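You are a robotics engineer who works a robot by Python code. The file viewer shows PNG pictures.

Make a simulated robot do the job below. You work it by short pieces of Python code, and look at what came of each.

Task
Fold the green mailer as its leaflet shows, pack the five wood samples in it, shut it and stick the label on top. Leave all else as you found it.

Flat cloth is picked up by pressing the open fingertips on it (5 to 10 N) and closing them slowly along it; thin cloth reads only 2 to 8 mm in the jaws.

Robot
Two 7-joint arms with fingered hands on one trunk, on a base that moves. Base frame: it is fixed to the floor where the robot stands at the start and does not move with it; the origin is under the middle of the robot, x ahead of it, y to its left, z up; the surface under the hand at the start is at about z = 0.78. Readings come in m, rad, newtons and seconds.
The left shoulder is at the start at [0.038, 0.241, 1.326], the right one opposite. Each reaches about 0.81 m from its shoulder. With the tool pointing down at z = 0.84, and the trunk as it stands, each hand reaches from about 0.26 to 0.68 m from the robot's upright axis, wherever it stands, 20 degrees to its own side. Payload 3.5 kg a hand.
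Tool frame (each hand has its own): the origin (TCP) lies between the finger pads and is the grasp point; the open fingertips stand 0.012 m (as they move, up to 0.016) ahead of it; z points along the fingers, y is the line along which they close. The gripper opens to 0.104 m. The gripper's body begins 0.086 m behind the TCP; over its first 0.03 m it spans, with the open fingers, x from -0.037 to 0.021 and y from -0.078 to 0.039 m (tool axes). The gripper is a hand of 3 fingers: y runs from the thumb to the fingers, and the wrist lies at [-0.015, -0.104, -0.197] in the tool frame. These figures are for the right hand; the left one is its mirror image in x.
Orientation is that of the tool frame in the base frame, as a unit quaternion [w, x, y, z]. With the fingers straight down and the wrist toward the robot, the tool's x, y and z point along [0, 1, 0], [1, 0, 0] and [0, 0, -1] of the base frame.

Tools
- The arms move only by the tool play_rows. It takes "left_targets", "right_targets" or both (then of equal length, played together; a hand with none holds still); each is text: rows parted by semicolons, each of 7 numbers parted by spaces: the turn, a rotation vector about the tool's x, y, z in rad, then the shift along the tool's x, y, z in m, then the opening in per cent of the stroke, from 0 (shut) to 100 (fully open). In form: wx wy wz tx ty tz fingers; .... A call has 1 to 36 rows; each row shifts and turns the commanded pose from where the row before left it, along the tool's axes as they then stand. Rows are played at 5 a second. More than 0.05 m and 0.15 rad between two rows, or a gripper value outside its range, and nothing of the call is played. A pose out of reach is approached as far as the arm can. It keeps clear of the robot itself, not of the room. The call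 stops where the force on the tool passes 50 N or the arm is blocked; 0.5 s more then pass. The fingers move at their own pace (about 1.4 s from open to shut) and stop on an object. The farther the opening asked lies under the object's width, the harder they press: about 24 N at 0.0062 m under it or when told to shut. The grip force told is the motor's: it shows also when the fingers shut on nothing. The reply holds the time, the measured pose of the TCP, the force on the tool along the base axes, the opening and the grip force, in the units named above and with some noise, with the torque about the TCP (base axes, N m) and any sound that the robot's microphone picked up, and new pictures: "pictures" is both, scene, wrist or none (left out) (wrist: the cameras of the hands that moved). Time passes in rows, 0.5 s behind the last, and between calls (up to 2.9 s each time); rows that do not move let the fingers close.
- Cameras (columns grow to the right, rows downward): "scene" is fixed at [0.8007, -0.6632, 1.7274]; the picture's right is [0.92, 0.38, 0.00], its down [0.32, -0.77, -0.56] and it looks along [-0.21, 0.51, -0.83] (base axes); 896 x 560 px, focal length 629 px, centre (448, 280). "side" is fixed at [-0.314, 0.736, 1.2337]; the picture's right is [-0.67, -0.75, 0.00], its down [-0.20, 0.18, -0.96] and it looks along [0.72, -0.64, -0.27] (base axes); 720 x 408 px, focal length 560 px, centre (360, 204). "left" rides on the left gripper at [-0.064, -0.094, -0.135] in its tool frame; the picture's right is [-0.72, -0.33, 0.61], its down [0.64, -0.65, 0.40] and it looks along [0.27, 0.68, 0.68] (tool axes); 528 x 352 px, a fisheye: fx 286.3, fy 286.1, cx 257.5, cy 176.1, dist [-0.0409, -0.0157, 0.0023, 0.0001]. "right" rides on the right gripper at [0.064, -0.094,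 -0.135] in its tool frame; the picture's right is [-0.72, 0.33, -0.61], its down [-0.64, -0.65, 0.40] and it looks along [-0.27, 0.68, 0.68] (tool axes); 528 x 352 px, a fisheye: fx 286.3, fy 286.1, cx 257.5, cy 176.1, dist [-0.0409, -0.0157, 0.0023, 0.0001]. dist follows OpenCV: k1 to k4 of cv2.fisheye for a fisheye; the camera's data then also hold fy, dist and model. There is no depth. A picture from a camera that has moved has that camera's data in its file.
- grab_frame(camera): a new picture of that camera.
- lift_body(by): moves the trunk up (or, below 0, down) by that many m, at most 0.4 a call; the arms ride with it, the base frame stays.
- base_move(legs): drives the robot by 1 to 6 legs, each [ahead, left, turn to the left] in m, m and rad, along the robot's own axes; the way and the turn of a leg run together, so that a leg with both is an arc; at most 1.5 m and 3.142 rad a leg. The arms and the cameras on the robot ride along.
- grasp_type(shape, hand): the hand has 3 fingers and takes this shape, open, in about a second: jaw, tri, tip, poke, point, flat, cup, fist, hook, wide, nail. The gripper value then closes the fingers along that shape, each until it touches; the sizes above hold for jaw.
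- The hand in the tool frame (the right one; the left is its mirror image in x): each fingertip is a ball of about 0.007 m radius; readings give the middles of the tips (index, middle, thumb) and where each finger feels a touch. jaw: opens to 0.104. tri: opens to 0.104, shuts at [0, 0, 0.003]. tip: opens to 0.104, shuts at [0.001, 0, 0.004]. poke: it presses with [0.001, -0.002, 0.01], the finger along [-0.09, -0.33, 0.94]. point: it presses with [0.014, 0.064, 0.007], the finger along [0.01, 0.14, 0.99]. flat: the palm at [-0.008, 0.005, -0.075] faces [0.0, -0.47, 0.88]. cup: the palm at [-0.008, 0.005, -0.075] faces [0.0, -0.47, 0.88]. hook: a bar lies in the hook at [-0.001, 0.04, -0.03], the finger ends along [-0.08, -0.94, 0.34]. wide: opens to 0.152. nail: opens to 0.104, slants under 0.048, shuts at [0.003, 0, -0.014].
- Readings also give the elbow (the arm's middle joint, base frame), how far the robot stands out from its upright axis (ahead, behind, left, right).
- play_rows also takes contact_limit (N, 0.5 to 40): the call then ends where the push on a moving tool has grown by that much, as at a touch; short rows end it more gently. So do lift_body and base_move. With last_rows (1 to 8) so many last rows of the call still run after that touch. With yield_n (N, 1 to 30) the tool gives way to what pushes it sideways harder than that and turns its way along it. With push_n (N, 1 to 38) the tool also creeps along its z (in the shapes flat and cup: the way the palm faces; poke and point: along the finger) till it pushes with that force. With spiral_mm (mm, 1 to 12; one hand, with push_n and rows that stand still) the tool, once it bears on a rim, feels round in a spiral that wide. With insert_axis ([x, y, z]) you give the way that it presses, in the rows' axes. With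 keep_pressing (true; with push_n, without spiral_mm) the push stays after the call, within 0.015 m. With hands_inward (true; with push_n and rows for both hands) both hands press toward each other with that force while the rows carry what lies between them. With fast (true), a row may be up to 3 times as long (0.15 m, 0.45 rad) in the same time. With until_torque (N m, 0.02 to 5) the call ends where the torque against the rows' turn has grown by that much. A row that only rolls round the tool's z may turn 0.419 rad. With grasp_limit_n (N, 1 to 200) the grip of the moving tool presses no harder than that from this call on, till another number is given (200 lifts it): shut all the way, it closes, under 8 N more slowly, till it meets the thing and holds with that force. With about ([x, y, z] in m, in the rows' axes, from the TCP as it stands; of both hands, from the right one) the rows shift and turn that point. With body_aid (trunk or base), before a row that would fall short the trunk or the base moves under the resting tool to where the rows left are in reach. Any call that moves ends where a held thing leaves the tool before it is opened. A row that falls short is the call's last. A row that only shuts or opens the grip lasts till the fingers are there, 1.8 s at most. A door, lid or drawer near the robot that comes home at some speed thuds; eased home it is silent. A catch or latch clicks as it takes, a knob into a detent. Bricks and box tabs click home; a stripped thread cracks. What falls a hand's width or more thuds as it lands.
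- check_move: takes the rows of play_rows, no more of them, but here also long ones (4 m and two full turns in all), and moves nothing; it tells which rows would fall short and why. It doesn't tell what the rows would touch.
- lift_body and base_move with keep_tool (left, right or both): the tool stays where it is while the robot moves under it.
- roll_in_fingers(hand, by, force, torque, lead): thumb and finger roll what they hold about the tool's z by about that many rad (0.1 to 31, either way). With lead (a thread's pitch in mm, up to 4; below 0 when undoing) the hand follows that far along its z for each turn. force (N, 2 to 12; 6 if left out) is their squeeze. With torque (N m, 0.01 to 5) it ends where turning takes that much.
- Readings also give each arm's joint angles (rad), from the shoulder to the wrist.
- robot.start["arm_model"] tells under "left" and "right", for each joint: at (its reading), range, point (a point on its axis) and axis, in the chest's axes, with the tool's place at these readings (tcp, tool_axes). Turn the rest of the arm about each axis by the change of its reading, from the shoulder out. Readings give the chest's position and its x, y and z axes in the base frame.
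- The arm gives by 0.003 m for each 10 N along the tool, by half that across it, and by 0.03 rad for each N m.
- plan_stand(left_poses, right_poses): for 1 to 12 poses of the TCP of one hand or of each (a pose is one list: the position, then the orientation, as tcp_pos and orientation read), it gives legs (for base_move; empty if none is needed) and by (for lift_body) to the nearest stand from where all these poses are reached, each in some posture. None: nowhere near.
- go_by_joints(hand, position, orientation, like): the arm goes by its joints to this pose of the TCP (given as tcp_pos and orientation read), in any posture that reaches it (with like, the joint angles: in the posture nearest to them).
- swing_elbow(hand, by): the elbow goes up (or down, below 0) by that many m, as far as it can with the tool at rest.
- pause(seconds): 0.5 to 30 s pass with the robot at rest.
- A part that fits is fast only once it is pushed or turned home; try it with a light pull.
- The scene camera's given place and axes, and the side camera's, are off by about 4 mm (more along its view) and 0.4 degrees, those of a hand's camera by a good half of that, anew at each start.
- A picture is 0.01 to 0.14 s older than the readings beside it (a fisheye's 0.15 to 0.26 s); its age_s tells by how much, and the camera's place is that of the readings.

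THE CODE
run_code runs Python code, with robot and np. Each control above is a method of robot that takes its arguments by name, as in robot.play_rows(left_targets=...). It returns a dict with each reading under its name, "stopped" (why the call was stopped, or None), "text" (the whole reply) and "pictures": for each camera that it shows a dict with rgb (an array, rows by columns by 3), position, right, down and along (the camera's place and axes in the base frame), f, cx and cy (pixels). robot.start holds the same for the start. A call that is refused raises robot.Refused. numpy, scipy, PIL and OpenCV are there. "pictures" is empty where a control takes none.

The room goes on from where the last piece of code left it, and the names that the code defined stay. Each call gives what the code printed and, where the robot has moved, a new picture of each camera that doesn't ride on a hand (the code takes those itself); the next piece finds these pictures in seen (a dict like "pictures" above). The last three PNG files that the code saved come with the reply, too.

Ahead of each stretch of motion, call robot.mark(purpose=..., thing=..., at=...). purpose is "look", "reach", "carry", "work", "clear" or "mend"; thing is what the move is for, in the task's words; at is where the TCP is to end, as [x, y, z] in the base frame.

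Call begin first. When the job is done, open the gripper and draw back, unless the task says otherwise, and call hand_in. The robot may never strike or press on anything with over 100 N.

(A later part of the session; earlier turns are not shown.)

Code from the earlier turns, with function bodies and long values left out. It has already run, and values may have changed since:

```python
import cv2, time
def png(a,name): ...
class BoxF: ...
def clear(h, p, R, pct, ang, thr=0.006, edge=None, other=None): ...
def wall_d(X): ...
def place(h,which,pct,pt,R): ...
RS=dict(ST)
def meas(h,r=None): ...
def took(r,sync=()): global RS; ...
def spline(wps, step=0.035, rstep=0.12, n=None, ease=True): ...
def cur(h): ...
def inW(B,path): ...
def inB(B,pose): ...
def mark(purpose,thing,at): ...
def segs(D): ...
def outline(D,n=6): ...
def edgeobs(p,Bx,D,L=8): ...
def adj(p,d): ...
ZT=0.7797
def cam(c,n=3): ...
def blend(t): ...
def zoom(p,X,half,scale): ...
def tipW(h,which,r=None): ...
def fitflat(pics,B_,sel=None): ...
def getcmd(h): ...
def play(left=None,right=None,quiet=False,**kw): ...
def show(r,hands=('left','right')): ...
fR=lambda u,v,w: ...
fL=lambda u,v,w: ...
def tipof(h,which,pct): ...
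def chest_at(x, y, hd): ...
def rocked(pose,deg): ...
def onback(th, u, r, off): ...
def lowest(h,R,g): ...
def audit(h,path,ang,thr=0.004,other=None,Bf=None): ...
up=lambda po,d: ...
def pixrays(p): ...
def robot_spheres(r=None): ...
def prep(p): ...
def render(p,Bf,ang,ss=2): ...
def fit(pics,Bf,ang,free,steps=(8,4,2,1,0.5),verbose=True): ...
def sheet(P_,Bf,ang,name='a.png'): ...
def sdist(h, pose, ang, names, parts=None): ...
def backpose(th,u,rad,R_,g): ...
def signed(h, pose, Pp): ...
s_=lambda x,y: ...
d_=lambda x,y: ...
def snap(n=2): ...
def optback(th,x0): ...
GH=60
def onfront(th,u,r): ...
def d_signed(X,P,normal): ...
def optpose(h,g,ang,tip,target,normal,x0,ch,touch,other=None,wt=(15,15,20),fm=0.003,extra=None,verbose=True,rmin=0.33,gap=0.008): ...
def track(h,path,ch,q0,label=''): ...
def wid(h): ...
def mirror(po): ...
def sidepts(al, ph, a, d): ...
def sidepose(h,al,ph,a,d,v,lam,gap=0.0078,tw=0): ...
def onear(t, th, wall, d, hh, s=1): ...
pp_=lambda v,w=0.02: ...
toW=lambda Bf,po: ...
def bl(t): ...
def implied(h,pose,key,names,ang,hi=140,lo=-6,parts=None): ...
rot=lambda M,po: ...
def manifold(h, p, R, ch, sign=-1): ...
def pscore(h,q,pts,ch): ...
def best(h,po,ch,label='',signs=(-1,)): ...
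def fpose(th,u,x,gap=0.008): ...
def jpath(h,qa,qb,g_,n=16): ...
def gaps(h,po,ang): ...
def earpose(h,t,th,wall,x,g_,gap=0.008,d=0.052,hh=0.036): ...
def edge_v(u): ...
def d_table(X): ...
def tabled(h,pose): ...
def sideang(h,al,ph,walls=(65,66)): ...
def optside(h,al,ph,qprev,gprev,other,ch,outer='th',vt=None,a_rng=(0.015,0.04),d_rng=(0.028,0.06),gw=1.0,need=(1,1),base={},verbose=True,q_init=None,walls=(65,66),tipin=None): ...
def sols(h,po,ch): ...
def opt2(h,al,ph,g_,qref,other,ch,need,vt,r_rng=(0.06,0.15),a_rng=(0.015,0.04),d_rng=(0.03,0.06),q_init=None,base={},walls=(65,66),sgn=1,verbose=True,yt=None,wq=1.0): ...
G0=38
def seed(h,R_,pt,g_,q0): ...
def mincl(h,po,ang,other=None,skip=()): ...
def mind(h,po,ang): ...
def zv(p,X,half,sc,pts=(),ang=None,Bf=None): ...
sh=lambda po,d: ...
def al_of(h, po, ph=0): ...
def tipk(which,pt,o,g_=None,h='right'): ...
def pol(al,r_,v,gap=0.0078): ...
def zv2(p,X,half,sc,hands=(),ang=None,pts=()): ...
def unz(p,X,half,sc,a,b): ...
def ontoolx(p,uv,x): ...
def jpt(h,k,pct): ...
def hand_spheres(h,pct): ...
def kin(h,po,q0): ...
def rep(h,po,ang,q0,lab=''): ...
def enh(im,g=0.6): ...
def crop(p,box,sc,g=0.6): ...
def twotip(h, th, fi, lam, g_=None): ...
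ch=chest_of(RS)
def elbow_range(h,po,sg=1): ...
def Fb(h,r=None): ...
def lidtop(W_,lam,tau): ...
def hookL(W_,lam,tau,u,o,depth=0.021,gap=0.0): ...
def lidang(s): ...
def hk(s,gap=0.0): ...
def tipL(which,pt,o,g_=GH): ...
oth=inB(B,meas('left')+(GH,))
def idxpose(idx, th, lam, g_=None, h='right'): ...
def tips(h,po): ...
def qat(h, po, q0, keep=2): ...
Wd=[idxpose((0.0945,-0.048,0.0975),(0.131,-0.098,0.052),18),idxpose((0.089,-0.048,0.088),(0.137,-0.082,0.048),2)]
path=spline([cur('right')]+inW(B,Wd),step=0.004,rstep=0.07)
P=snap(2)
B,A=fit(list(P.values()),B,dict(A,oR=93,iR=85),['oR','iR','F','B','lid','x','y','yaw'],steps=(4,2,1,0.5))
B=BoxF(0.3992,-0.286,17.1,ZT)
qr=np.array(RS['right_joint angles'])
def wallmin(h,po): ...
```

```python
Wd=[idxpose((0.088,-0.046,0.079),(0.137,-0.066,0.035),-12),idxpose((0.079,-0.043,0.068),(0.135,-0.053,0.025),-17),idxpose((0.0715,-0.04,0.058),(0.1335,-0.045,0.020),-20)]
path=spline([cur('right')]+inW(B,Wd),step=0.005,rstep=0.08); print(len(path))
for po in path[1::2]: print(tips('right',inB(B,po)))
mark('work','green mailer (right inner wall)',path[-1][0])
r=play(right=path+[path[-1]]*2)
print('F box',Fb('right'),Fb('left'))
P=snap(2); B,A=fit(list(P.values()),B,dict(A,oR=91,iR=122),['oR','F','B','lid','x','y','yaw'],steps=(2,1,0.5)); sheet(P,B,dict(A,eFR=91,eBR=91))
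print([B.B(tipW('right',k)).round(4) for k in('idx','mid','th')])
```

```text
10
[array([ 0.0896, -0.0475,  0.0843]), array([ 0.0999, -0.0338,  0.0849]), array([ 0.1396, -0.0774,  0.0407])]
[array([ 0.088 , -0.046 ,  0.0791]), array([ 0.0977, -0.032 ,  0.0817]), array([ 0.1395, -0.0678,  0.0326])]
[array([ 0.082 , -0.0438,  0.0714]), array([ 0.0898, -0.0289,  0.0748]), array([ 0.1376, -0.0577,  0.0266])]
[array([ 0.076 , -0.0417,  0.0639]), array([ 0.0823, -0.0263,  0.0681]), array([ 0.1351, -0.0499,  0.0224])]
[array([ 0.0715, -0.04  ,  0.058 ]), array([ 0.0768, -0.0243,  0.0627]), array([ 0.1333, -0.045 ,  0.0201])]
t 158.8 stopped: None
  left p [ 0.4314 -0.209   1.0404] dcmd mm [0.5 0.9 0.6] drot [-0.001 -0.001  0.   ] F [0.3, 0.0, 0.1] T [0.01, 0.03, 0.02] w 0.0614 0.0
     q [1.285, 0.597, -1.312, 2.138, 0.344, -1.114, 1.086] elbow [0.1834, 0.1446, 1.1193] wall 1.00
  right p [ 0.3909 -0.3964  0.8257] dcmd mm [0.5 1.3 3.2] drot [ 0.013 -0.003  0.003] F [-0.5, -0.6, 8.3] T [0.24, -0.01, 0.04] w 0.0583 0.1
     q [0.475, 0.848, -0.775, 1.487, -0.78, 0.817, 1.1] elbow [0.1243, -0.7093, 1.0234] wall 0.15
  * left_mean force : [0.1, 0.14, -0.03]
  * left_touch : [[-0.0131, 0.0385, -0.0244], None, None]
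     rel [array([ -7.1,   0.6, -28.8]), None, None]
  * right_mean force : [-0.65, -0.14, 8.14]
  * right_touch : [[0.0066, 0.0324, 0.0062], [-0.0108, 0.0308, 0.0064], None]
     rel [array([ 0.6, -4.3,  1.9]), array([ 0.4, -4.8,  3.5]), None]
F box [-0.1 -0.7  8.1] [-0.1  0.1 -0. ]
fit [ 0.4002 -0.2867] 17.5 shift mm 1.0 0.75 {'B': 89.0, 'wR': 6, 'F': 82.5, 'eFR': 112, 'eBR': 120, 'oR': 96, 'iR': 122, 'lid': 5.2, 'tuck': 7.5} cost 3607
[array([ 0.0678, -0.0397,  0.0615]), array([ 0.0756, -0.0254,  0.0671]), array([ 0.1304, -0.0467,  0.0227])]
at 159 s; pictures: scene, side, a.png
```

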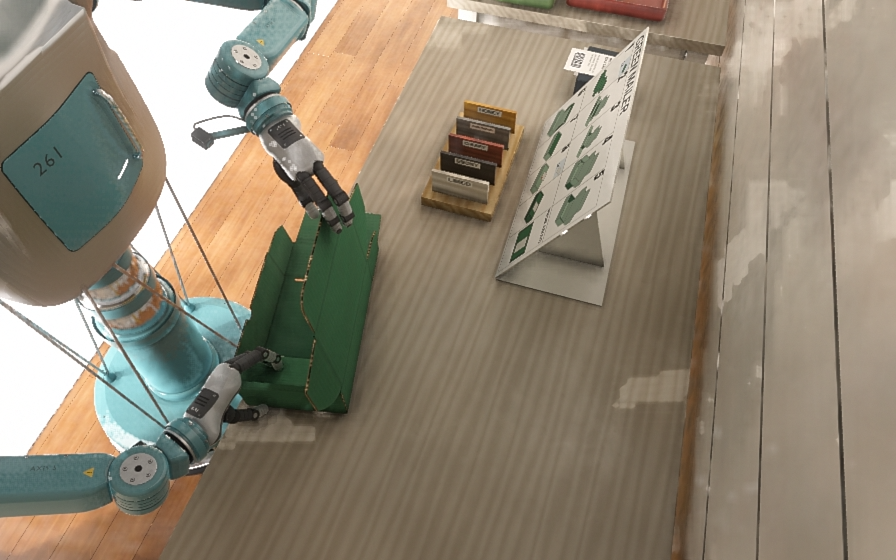

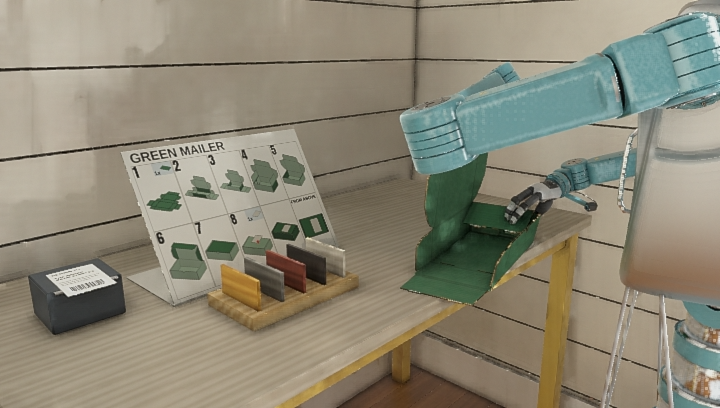

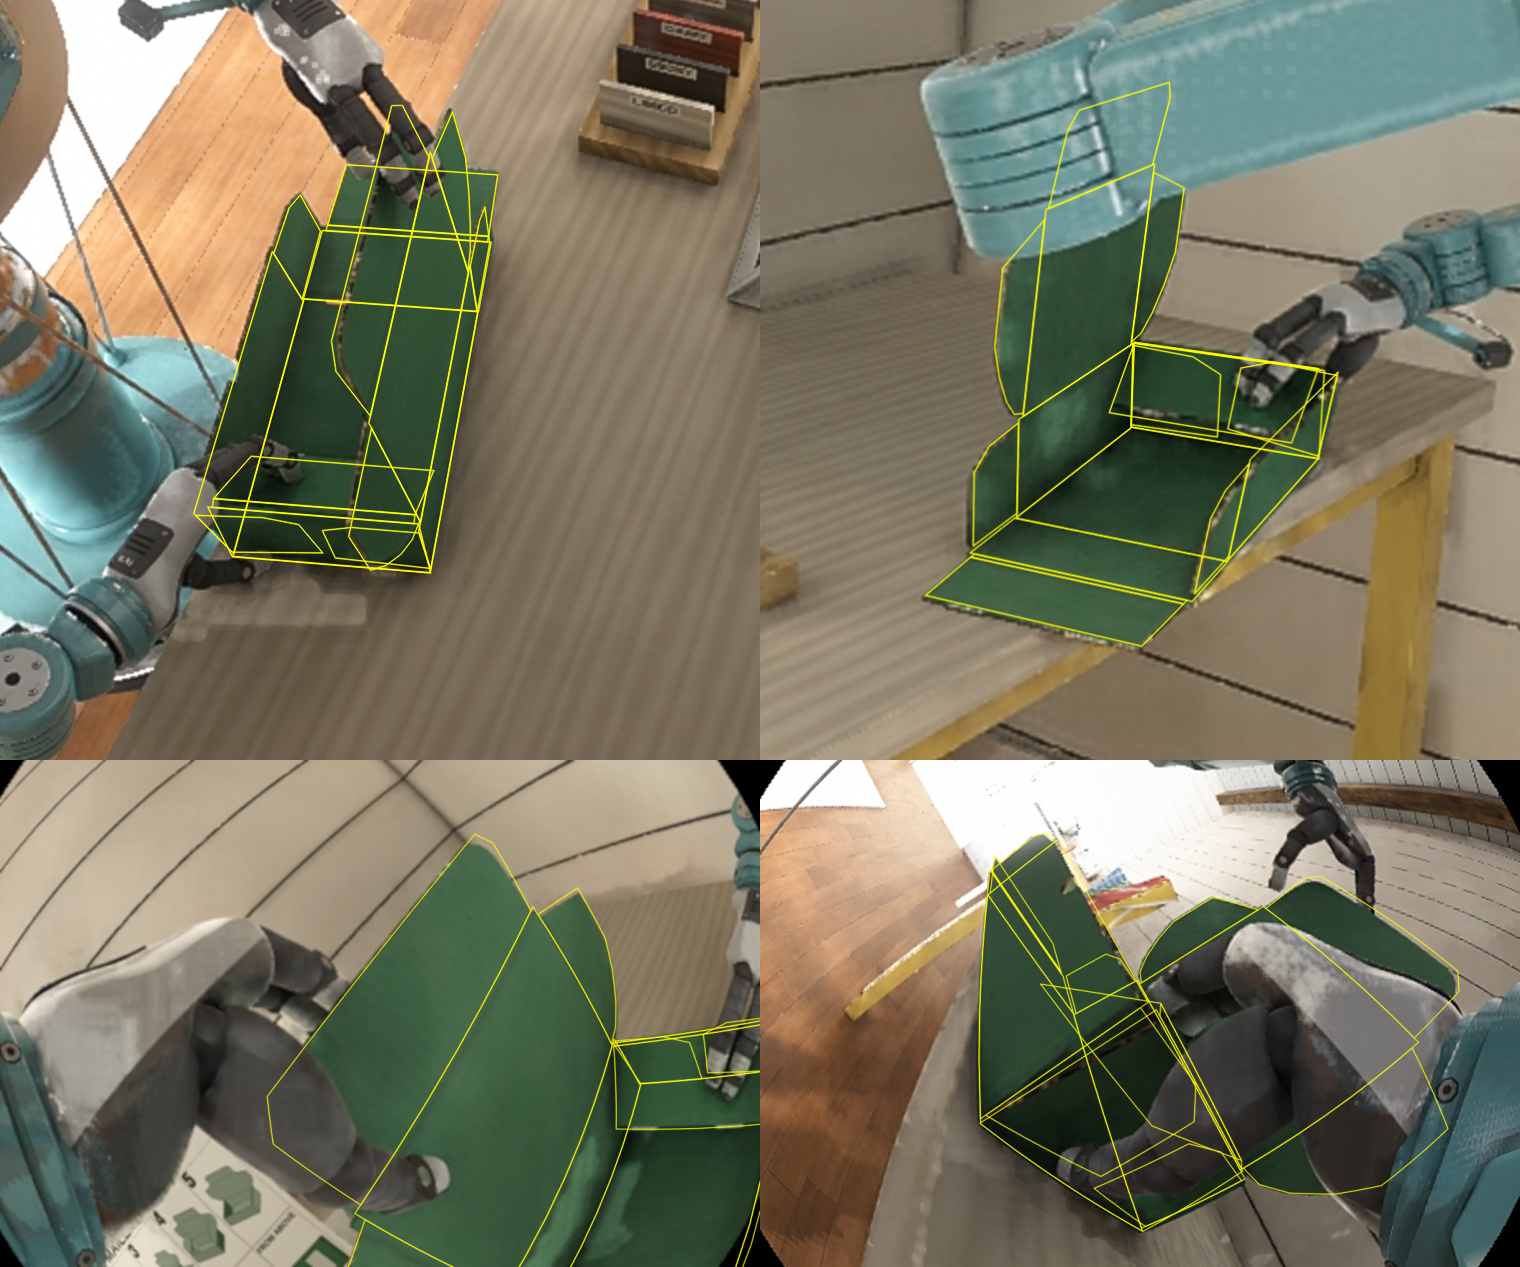

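```python
def thpose(th,idx,lam,g_,h='right'):
    po=idxpose(idx,th,lam,g_); po=(place('right','th',g_,th,po[1]),po[1],g_); return po if h=='right' else mirror(po)
KE=thpose((0.1325,-0.040,0.029),(0.080,-0.038,0.049),-20,27)
print(tips('right',KE))
path=spline([cur('right')]+inW(B,[KE]),n=8,ease=False)
mark('work','green mailer (right inner wall)',path[-1][0])
r=play(right=path+[path[-1]]*2)
print('F box',Fb('right'),[B.B(tipW('right',k)).round(4) for k in('idx','mid','th')])
```

```text
[array([ 0.0798, -0.038 ,  0.0491]), array([ 0.0841, -0.0222,  0.0542]), array([ 0.1325, -0.04  ,  0.029 ])]
t 161.3 stopped: None
  left p [ 0.4297 -0.2109  1.0389] dcmd mm [-1.2 -1.  -0.9] drot [-0.003 -0.002  0.001] F [0.5, 0.3, 0.9] T [-0.03, 0.01, 0.03] w 0.0626 0.0
     q [1.286, 0.597, -1.312, 2.138, 0.346, -1.114, 1.086] elbow [0.1834, 0.1446, 1.1193] wall 1.00
  right p [ 0.3953 -0.3973  0.8272] dcmd mm [-1.2  3.   4.3] drot [0.016 0.002 0.003] F [-4.7, 1.0, 10.0] T [0.3, -0.02, 0.14] w 0.0437 9.8
     q [0.586, 0.895, -0.88, 1.576, -1.002, 0.75, 1.314] elbow [0.1377, -0.7151, 1.0403] wall 0.15
  * left_mean force : [0.53, 0.23, 0.35]
  * left_touch : [[-0.0121, 0.0385, -0.0236], None, None]
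     rel [array([ -6.1,   0.6, -28. ]), None, None]
  * right_mean force : [-5.04, 0.38, 10.52]
  * right_touch : [[0.0063, 0.0283, 0.006], [-0.0107, 0.0285, 0.0061], [0.0011, -0.0193, 0.0041]]
     rel [array([-0.6, -5.4,  2.5]), array([ 0. , -3.8,  2.2]), array([0.9, 4.7, 2.4])]
F box [-1.9 -4.7 10.5] [array([ 0.0705, -0.038 ,  0.0562]), array([ 0.0767, -0.0222,  0.061 ]), array([ 0.125 , -0.0407,  0.0361])]
at 161 s; pictures: scene, side
```

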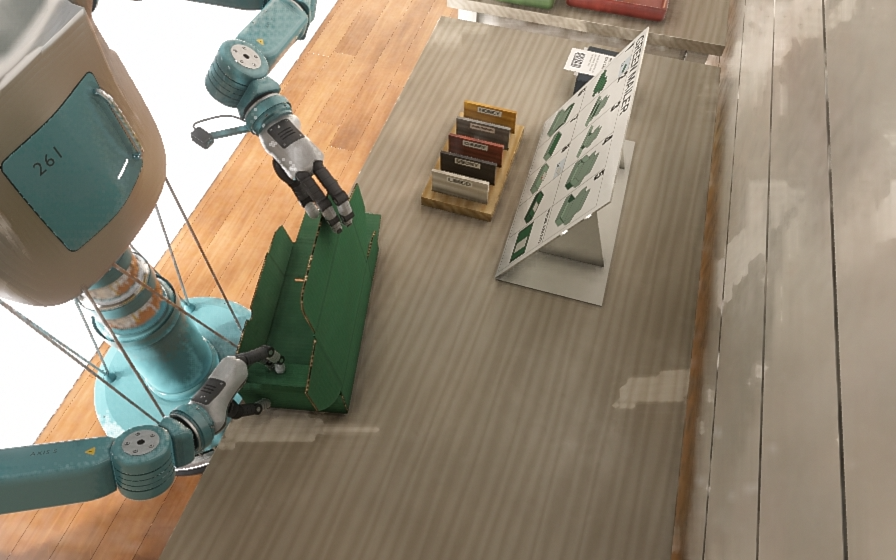

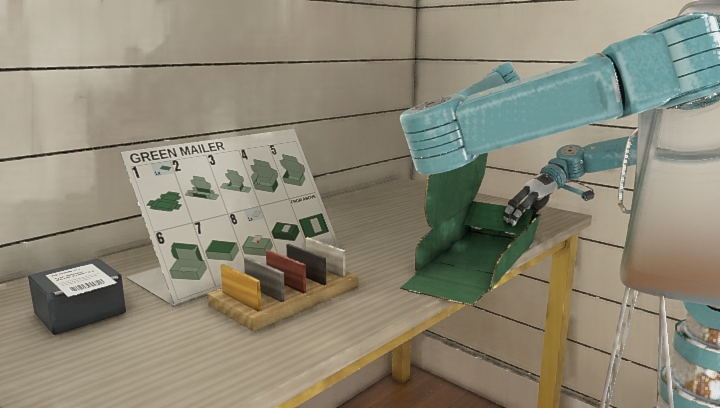

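```python
P=snap(5)
B,A=fit(list(P.values()),B,dict(A,iR=125),['oR','F','B','lid','x','y','yaw'],steps=(2,1,0.5)); sheet(P,B,dict(A,eFR=91,eBR=91))
a=crop(P['left'],(398,150,528,300),5); b=crop(P['right'],(130,130,380,352),4,0.5)
c1=crop(P['scene'],(215,325,365,425),7); c2=crop(P['side'],(460,180,560,280),7)
png(np.concatenate([cv2.resize(a,(770,888)),b],1),'b.png'); png(np.concatenate([c1,c2],1),'c.png')
```

```text
fit [ 0.401  -0.2875] 17.5 shift mm 1.0 0.5 {'B': 89.0, 'wR': 6, 'F': 82.0, 'eFR': 112, 'eBR': 120, 'oR': 95, 'iR': 125, 'lid': 4.8, 'tuck': 7.5} cost 3683
at 161 s; pictures: a.png, b.png, c.png
```

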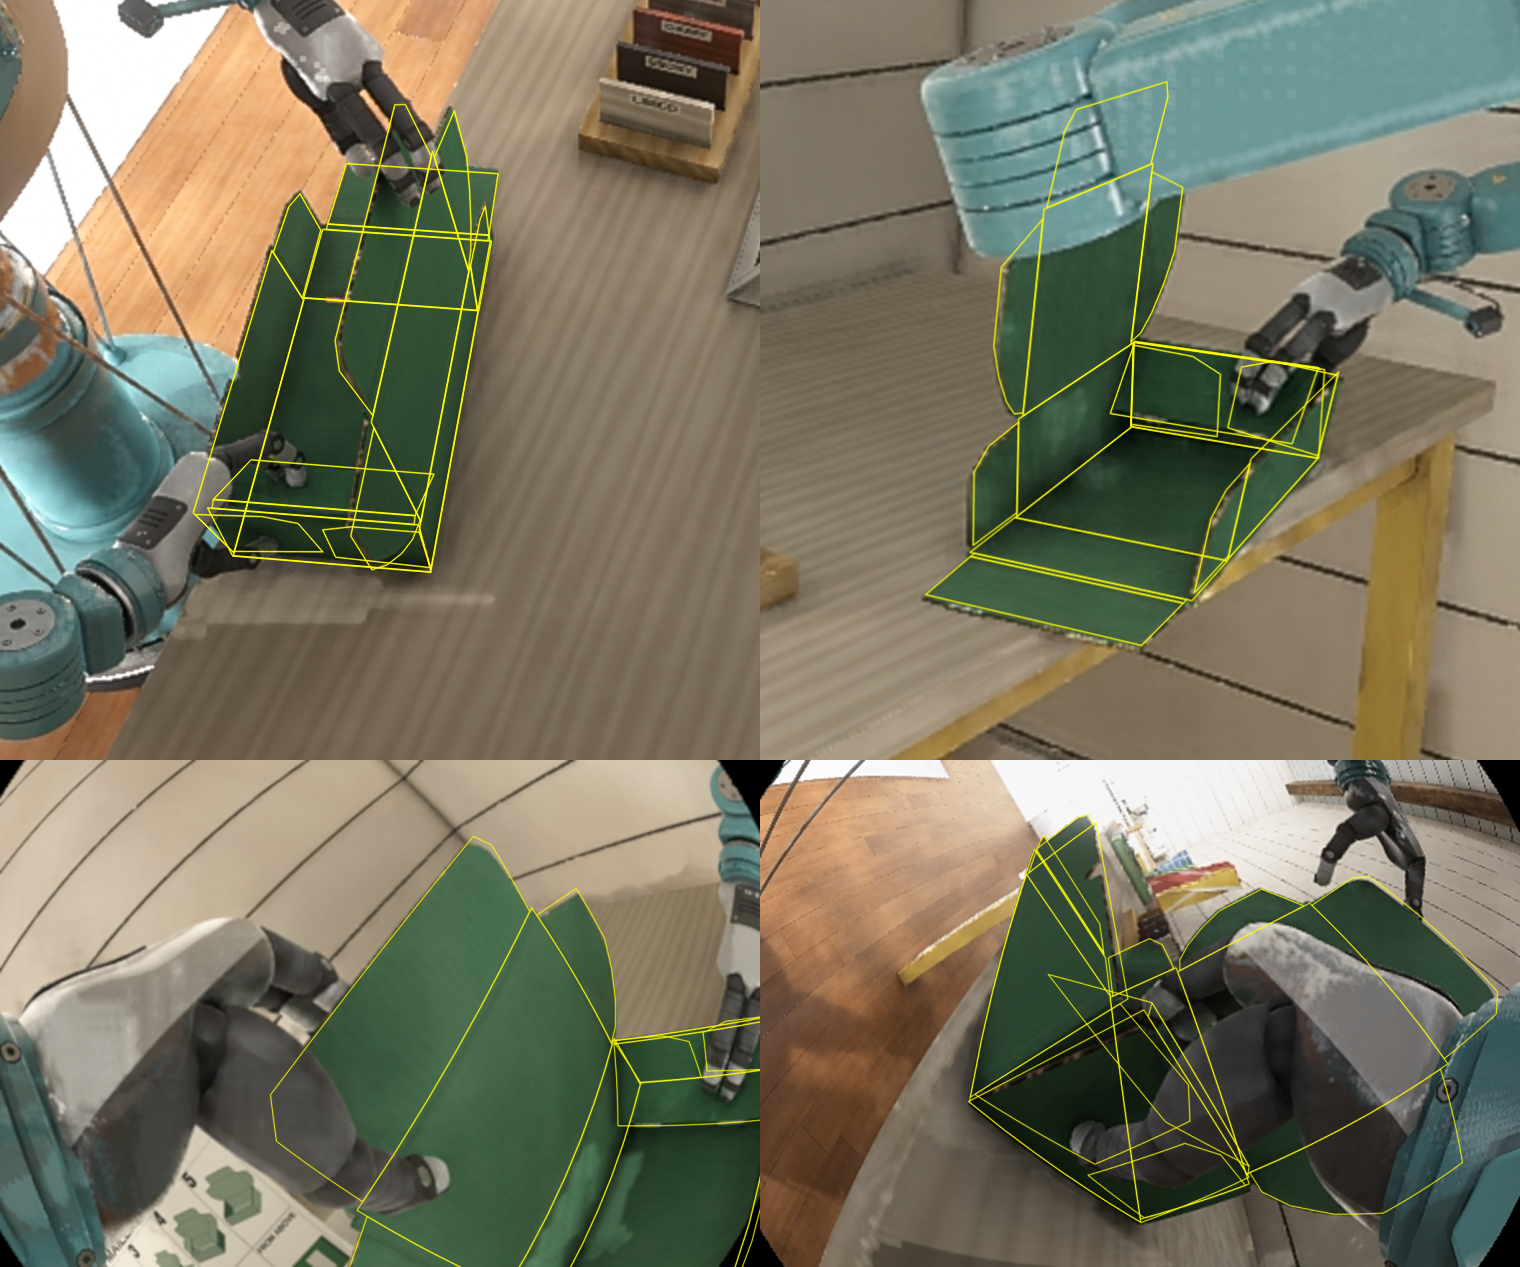

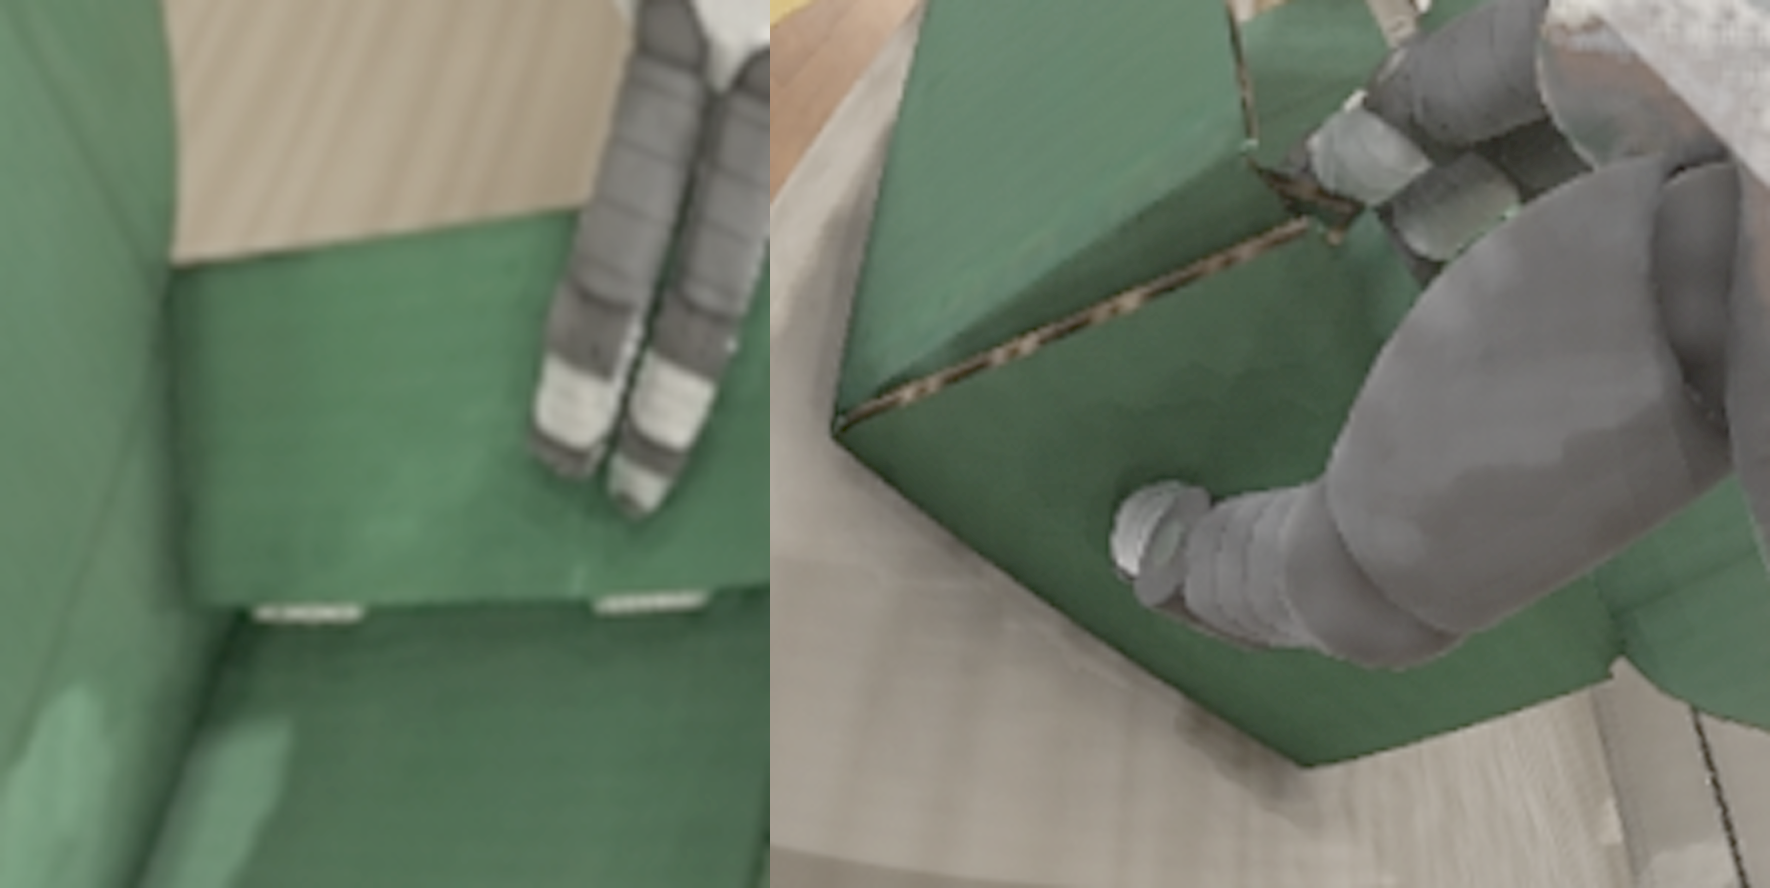

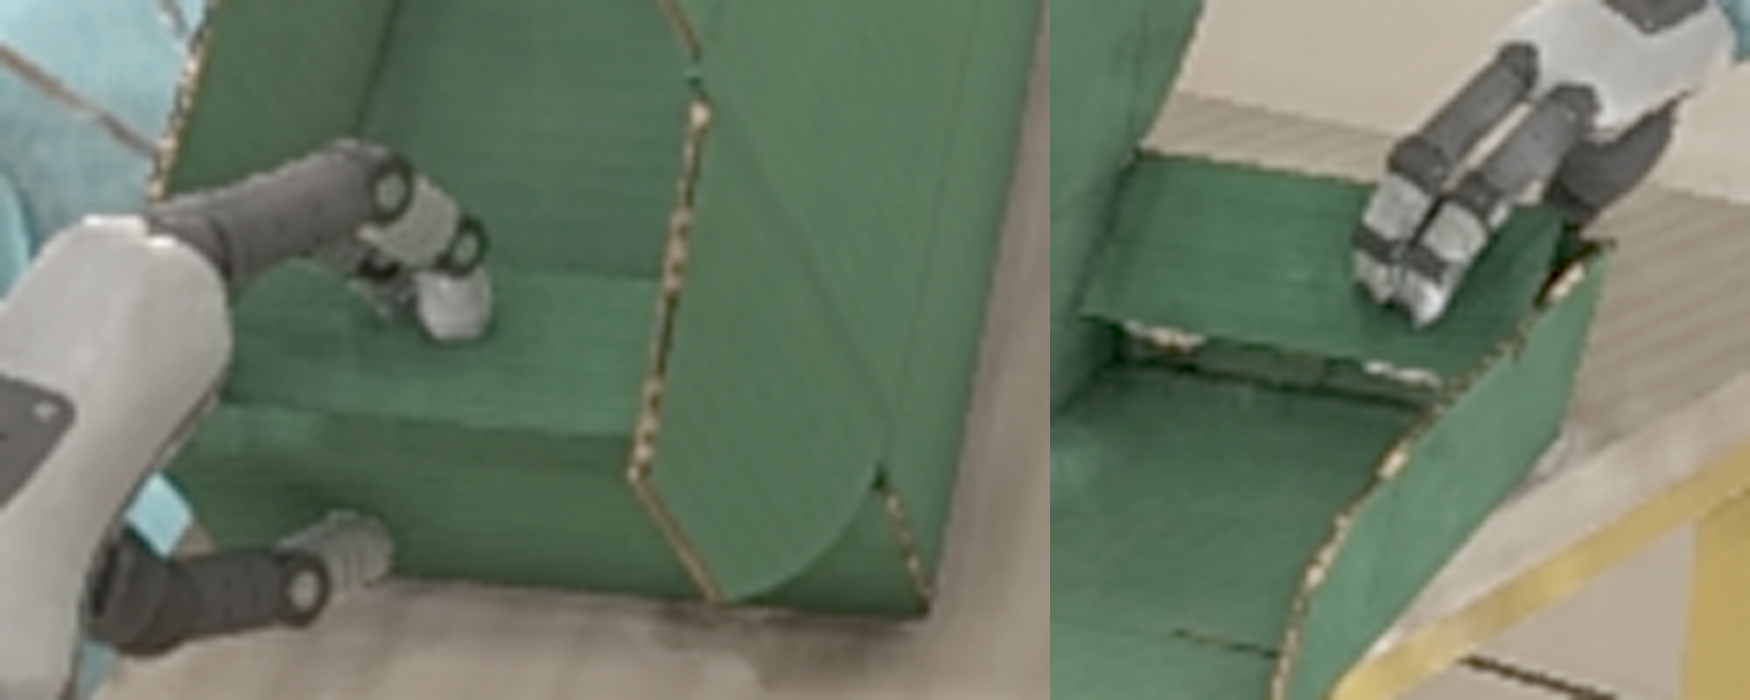

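```python
KF=thpose((0.137,-0.040,0.043),(0.102,-0.041,0.048),-20,14)
print(tips('right',KF))
path=spline([cur('right')]+inW(B,[KF]),n=10,ease=False)
mark('work','green mailer (right inner wall)',path[-1][0])
r=play(right=path+[path[-1]]*3)
print('F box',Fb('right'),[B.B(tipW('right',k)).round(4) for k in('idx','mid','th')])
P=snap(3)
B,A=fit(list(P.values()),B,dict(A,iR=150,oR=92),['oR','F','B','lid','x','y','yaw'],steps=(2,1,0.5)); sheet(P,B,dict(A,eFR=91,eBR=91))
```

```text
[array([ 0.1003, -0.0406,  0.0484]), array([ 0.1036, -0.0249,  0.054 ]), array([ 0.137, -0.04 ,  0.043])]
t 164.2 stopped: None
  left p [ 0.4312 -0.2097  1.0399] dcmd mm [0.3 0.2 0.1] drot [0.    0.    0.003] F [0.4, 1.0, 1.5] T [-0.02, 0.02, 0.04] w 0.0628 0.1
     q [1.286, 0.597, -1.312, 2.138, 0.346, -1.114, 1.086] elbow [0.1834, 0.1446, 1.1193] wall 1.00
  right p [ 0.4015 -0.4102  0.8306] dcmd mm [1.9 2.5 0.8] drot [ 0.012 -0.     0.004] F [0.1, 2.2, 3.7] T [0.34, 0.06, 0.06] w 0.0375 23.5
     q [0.731, 0.96, -1.023, 1.682, -1.264, 0.705, 1.581] elbow [0.1522, -0.7262, 1.0668] wall 0.14
  * left_mean force : [0.38, -0.29, 0.38]
  * left_touch : [[-0.0119, 0.039, -0.0252], None, None]
     rel [array([ -6. ,  -0.4, -30. ]), None, None]
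  * right_mean force : [-0.49, 1.81, 2.91]
  * right_touch : [[0.0067, 0.0249, 0.0053], [-0.0076, 0.0265, 0.0101], [0.001, -0.0157, 0.0032]]
     rel [array([ 0.8, -4.4,  2.3]), array([ 3. , -1.3,  7.3]), array([1.4, 5.6, 0.6])]
F box [-1.9  0.1  2.9] [array([ 0.0872, -0.0367,  0.0528]), array([ 0.0921, -0.0219,  0.0584]), array([ 0.1373, -0.0379,  0.0438])]
fit [ 0.4054 -0.299 ] 17.9 shift mm 12.25 0.75 {'B': 90.5, 'wR': 6, 'F': 83.0, 'eFR': 112, 'eBR': 120, 'oR': 88.5, 'iR': 150, 'lid': 2.8, 'tuck': 7.5} cost 3696
at 164 s; pictures: scene, side, a.png
```

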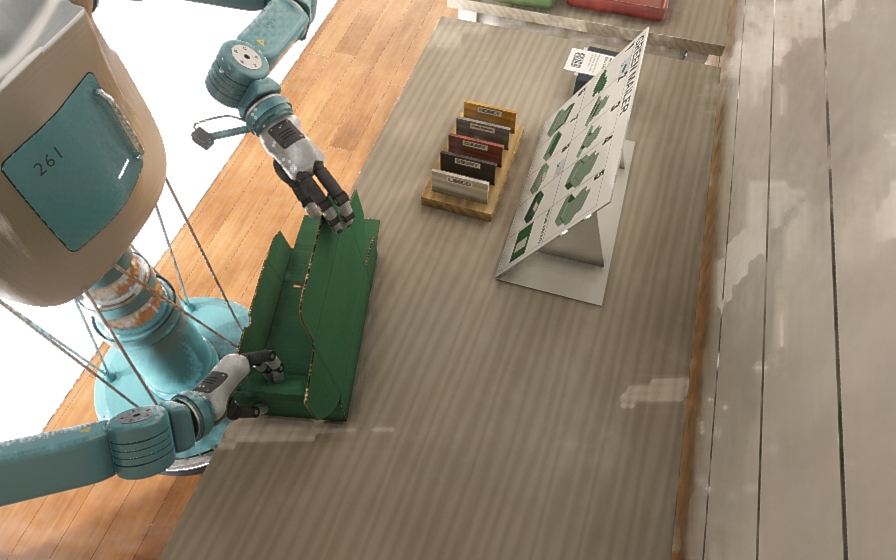

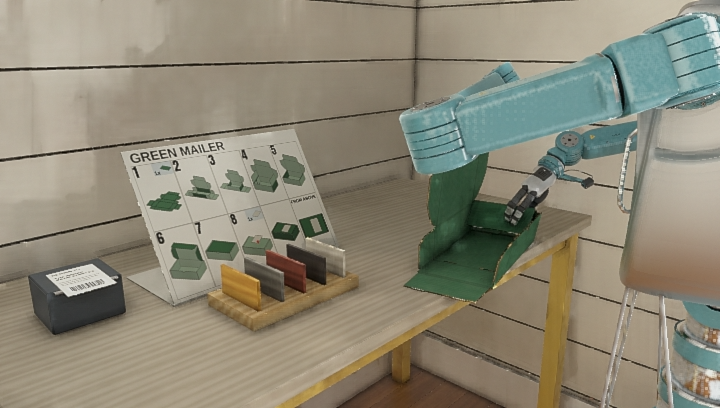

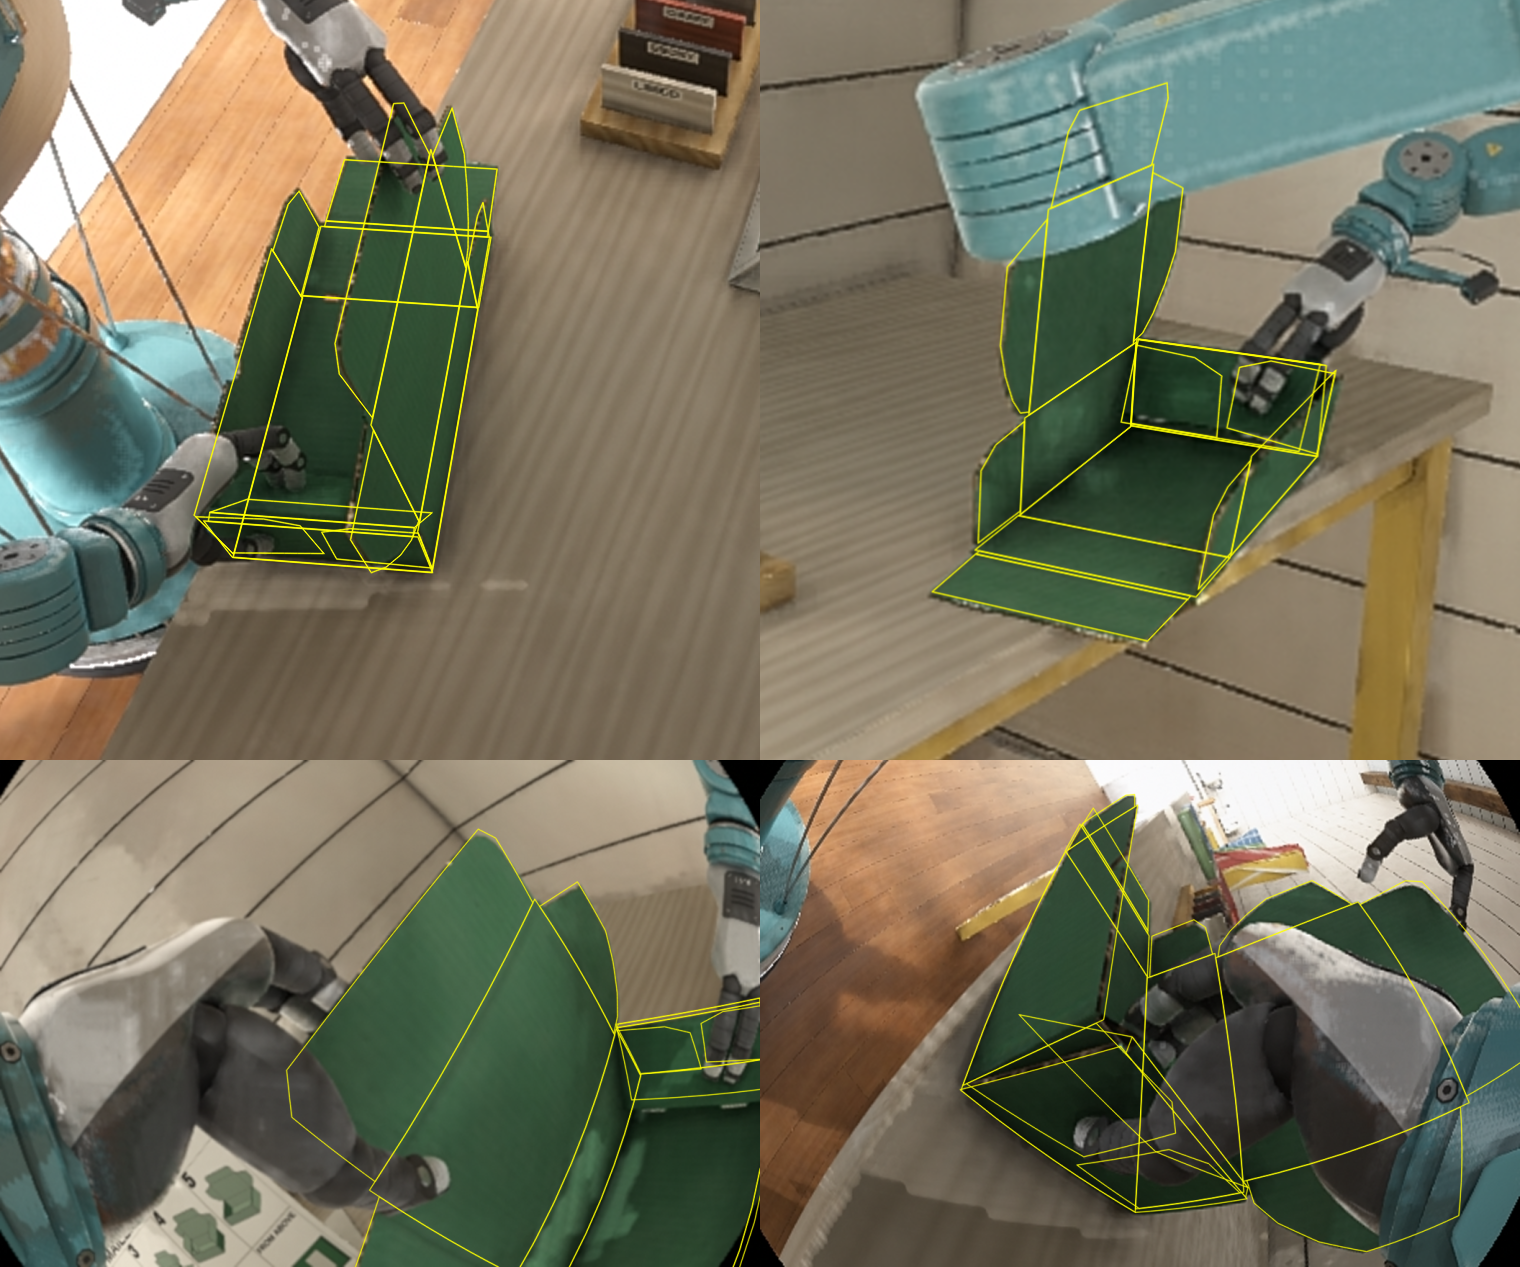

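```python
r=took(robot.pause(seconds=1.5)); show(r,('right',)); print(r['right_fingertips'])
print('F box',Fb('right'),[B.B(tipW('right',k)).round(4) for k in('idx','mid','th')])
P=snap(5)
a=crop(P['left'],(398,150,528,300),5); b=crop(P['right'],(130,130,380,352),4,0.5)
c1=crop(P['scene'],(215,335,365,435),7); c2=crop(P['side'],(460,180,560,280),7)
png(np.concatenate([cv2.resize(a,(770,888)),b],1),'b.png'); png(np.concatenate([c1,c2],1),'c.png')
```

```text
t 165.7 stopped: None
  right p [ 0.4015 -0.4102  0.8305] dcmd mm [1.9 2.5 0.7] drot [ 0.011 -0.     0.002] F [-1.3, 1.0, 3.7] T [0.37, 0.04, 0.04] w 0.0375 24.0
     q [0.731, 0.96, -1.023, 1.682, -1.265, 0.703, 1.583] elbow [0.1522, -0.7262, 1.0668] wall 0.14
  * left_mean force : [0.33, -0.18, 0.48]
  * left_touch : [[-0.0119, 0.0376, -0.0233], None, None]
     rel [array([ -6.1,   0. , -27.5]), None, None]
  * right_mean force : [-0.24, 1.76, 3.27]
  * right_touch : [[0.0072, 0.0246, 0.006], [-0.0074, 0.0256, 0.0106], [0.0013, -0.0158, 0.0033]]
     rel [array([ 1.3, -4.7,  3. ]), array([ 3.2, -2.2,  7.8]), array([1.7, 5.5, 0.7])]
[[0.0059, 0.0293, 0.003], [-0.0106, 0.0278, 0.0028], [-0.0004, -0.0213, 0.0026]]
F box [-1.7  0.3  3.3] [array([ 0.0746, -0.0379,  0.0527]), array([ 0.0797, -0.0231,  0.0583]), array([ 0.1248, -0.0396,  0.0437])]
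at 166 s; pictures: scene, side, b.png, c.png
```

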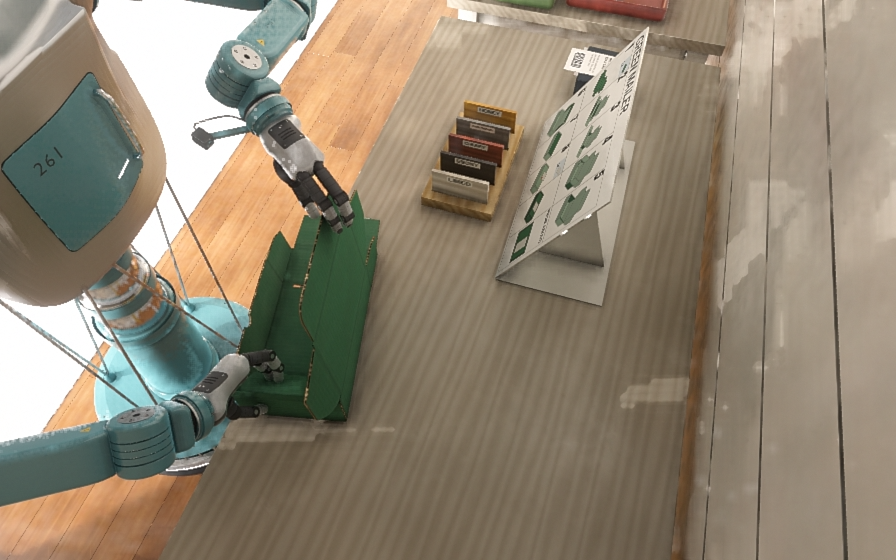

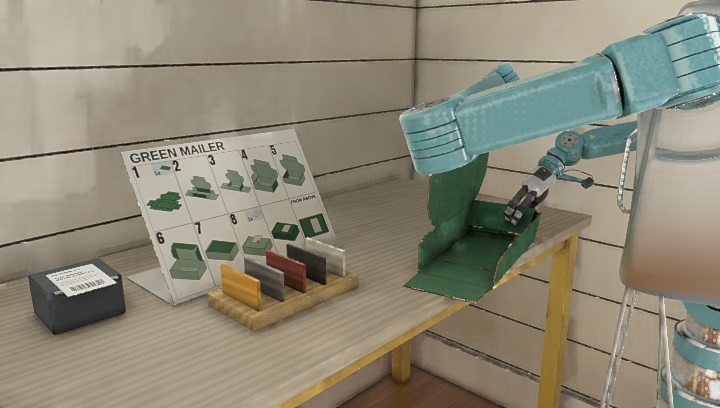

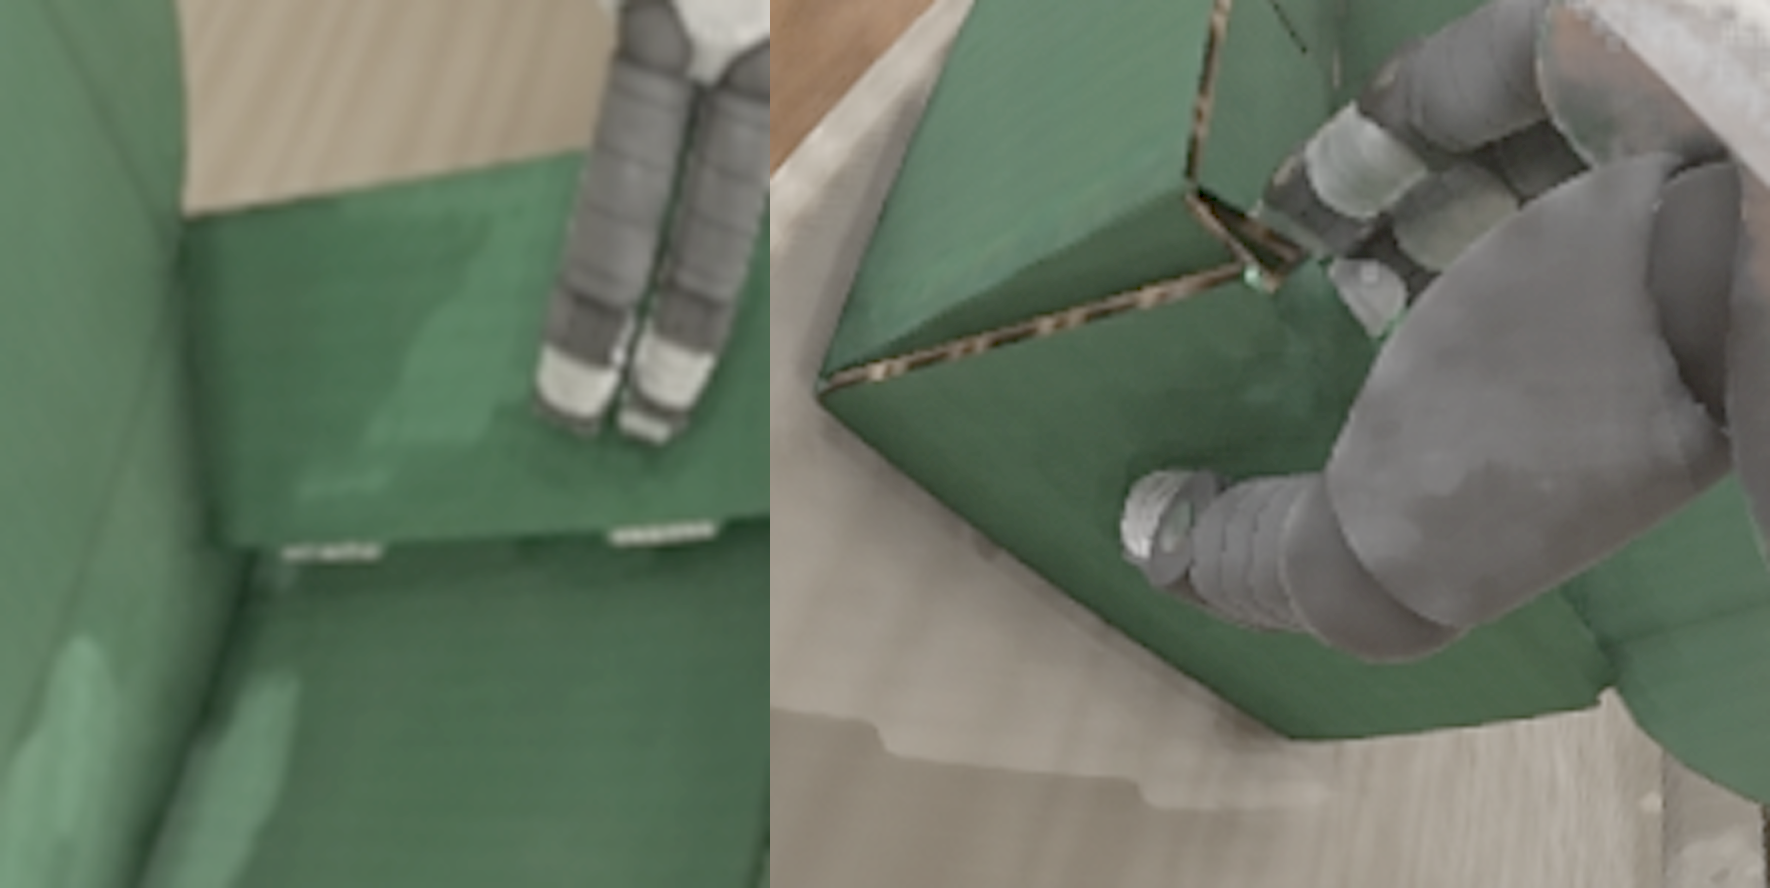

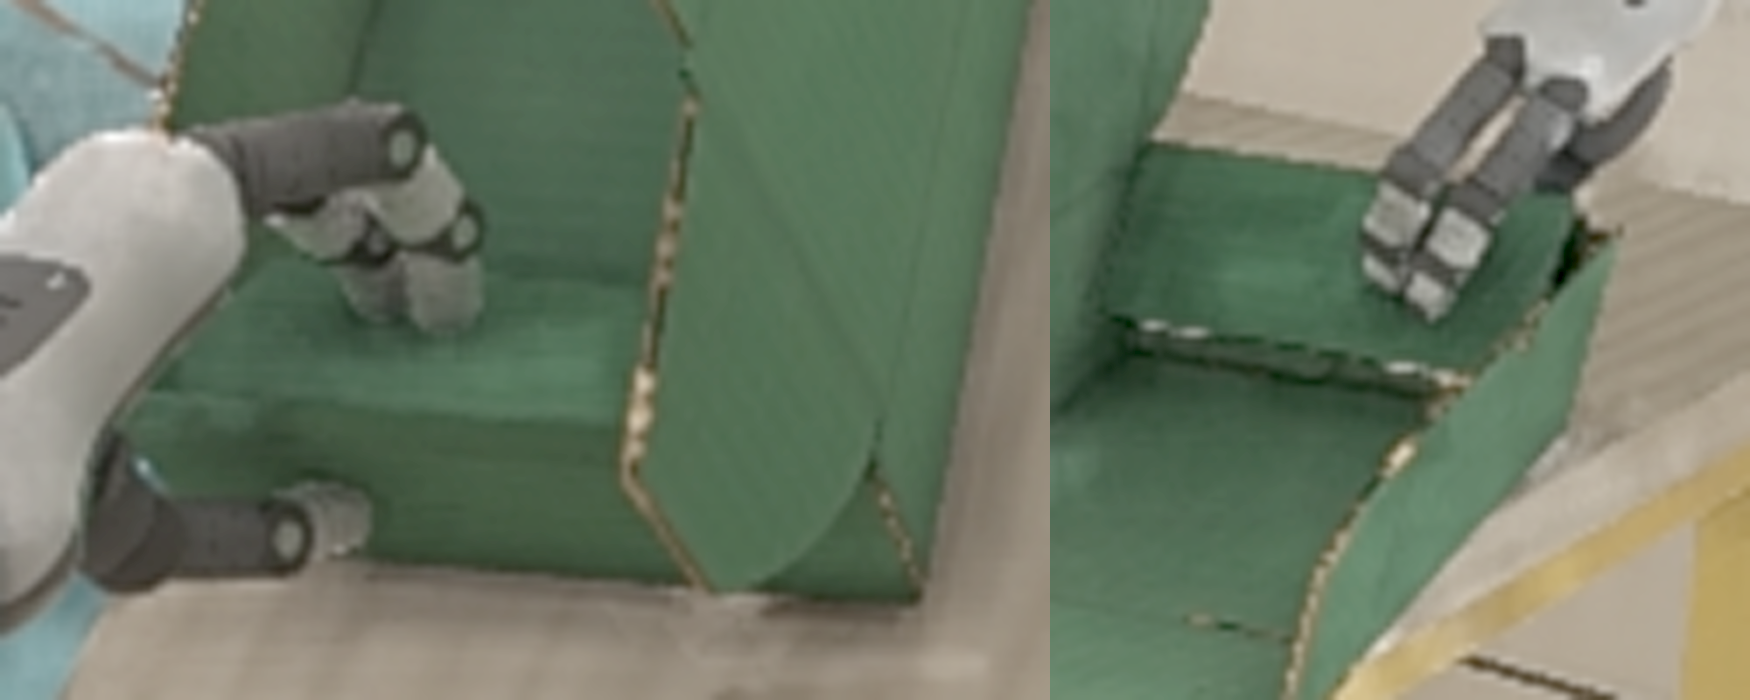

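```python
c=cur('right'); tgt=(c[0]+[0,0,-0.005],c[1],0)
path=[(c[0]+np.array([0,0,-0.005])*k/6,c[1],0) for k in range(1,7)]
mark('work','green mailer (right inner wall)',path[-1][0])
r=play(right=path+[path[-1]]*4); print(r['right_fingertips'])
print('F box',Fb('right'),[B.B(tipW('right',k)).round(4) for k in('idx','mid','th')])
```

```text
t 167.9 stopped: None
  left p [ 0.4314 -0.2092  1.04  ] dcmd mm [0.5 0.7 0.2] drot [0.    0.    0.003] F [0.1, 0.2, 1.0] T [0.02, -0.01, 0.0] w 0.0618 0.1
     q [1.285, 0.597, -1.312, 2.138, 0.344, -1.114, 1.086] elbow [0.1834, 0.1446, 1.1193] wall 1.00
  right p [ 0.4016 -0.4103  0.8302] dcmd mm [2.  2.4 5.4] drot [ 0.017 -0.008  0.002] F [-1.5, -2.0, 12.6] T [0.43, 0.02, 0.11] w 0.0364 23.9
     q [0.726, 0.958, -1.018, 1.679, -1.257, 0.702, 1.567] elbow [0.1547, -0.7264, 1.0659] wall 0.14
  * left_mean force : [0.43, 0.18, 0.59]
  * left_touch : [[-0.0114, 0.0394, -0.0232], None, None]
     rel [array([ -5.7,   1.5, -28.3]), None, None]
  * right_mean force : [-1.93, -1.46, 13.08]
  * right_touch : [[0.0062, 0.0255, 0.006], [-0.0067, 0.0258, 0.0105], [0.0011, -0.0161, 0.0031]]
     rel [array([-0.6, -3.1,  2.3]), array([ 3.9, -2. ,  7.7]), array([1.5, 5.2, 0.5])]
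[[0.0068, 0.0286, 0.0037], [-0.0106, 0.0278, 0.0028], [-0.0004, -0.0213, 0.0026]]
F box [ 0.8 -2.3 13.1] [array([ 0.0751, -0.0385,  0.0514]), array([ 0.0799, -0.0231,  0.0582]), array([ 0.1249, -0.0395,  0.0433])]
at 168 s; pictures: scene, side
```

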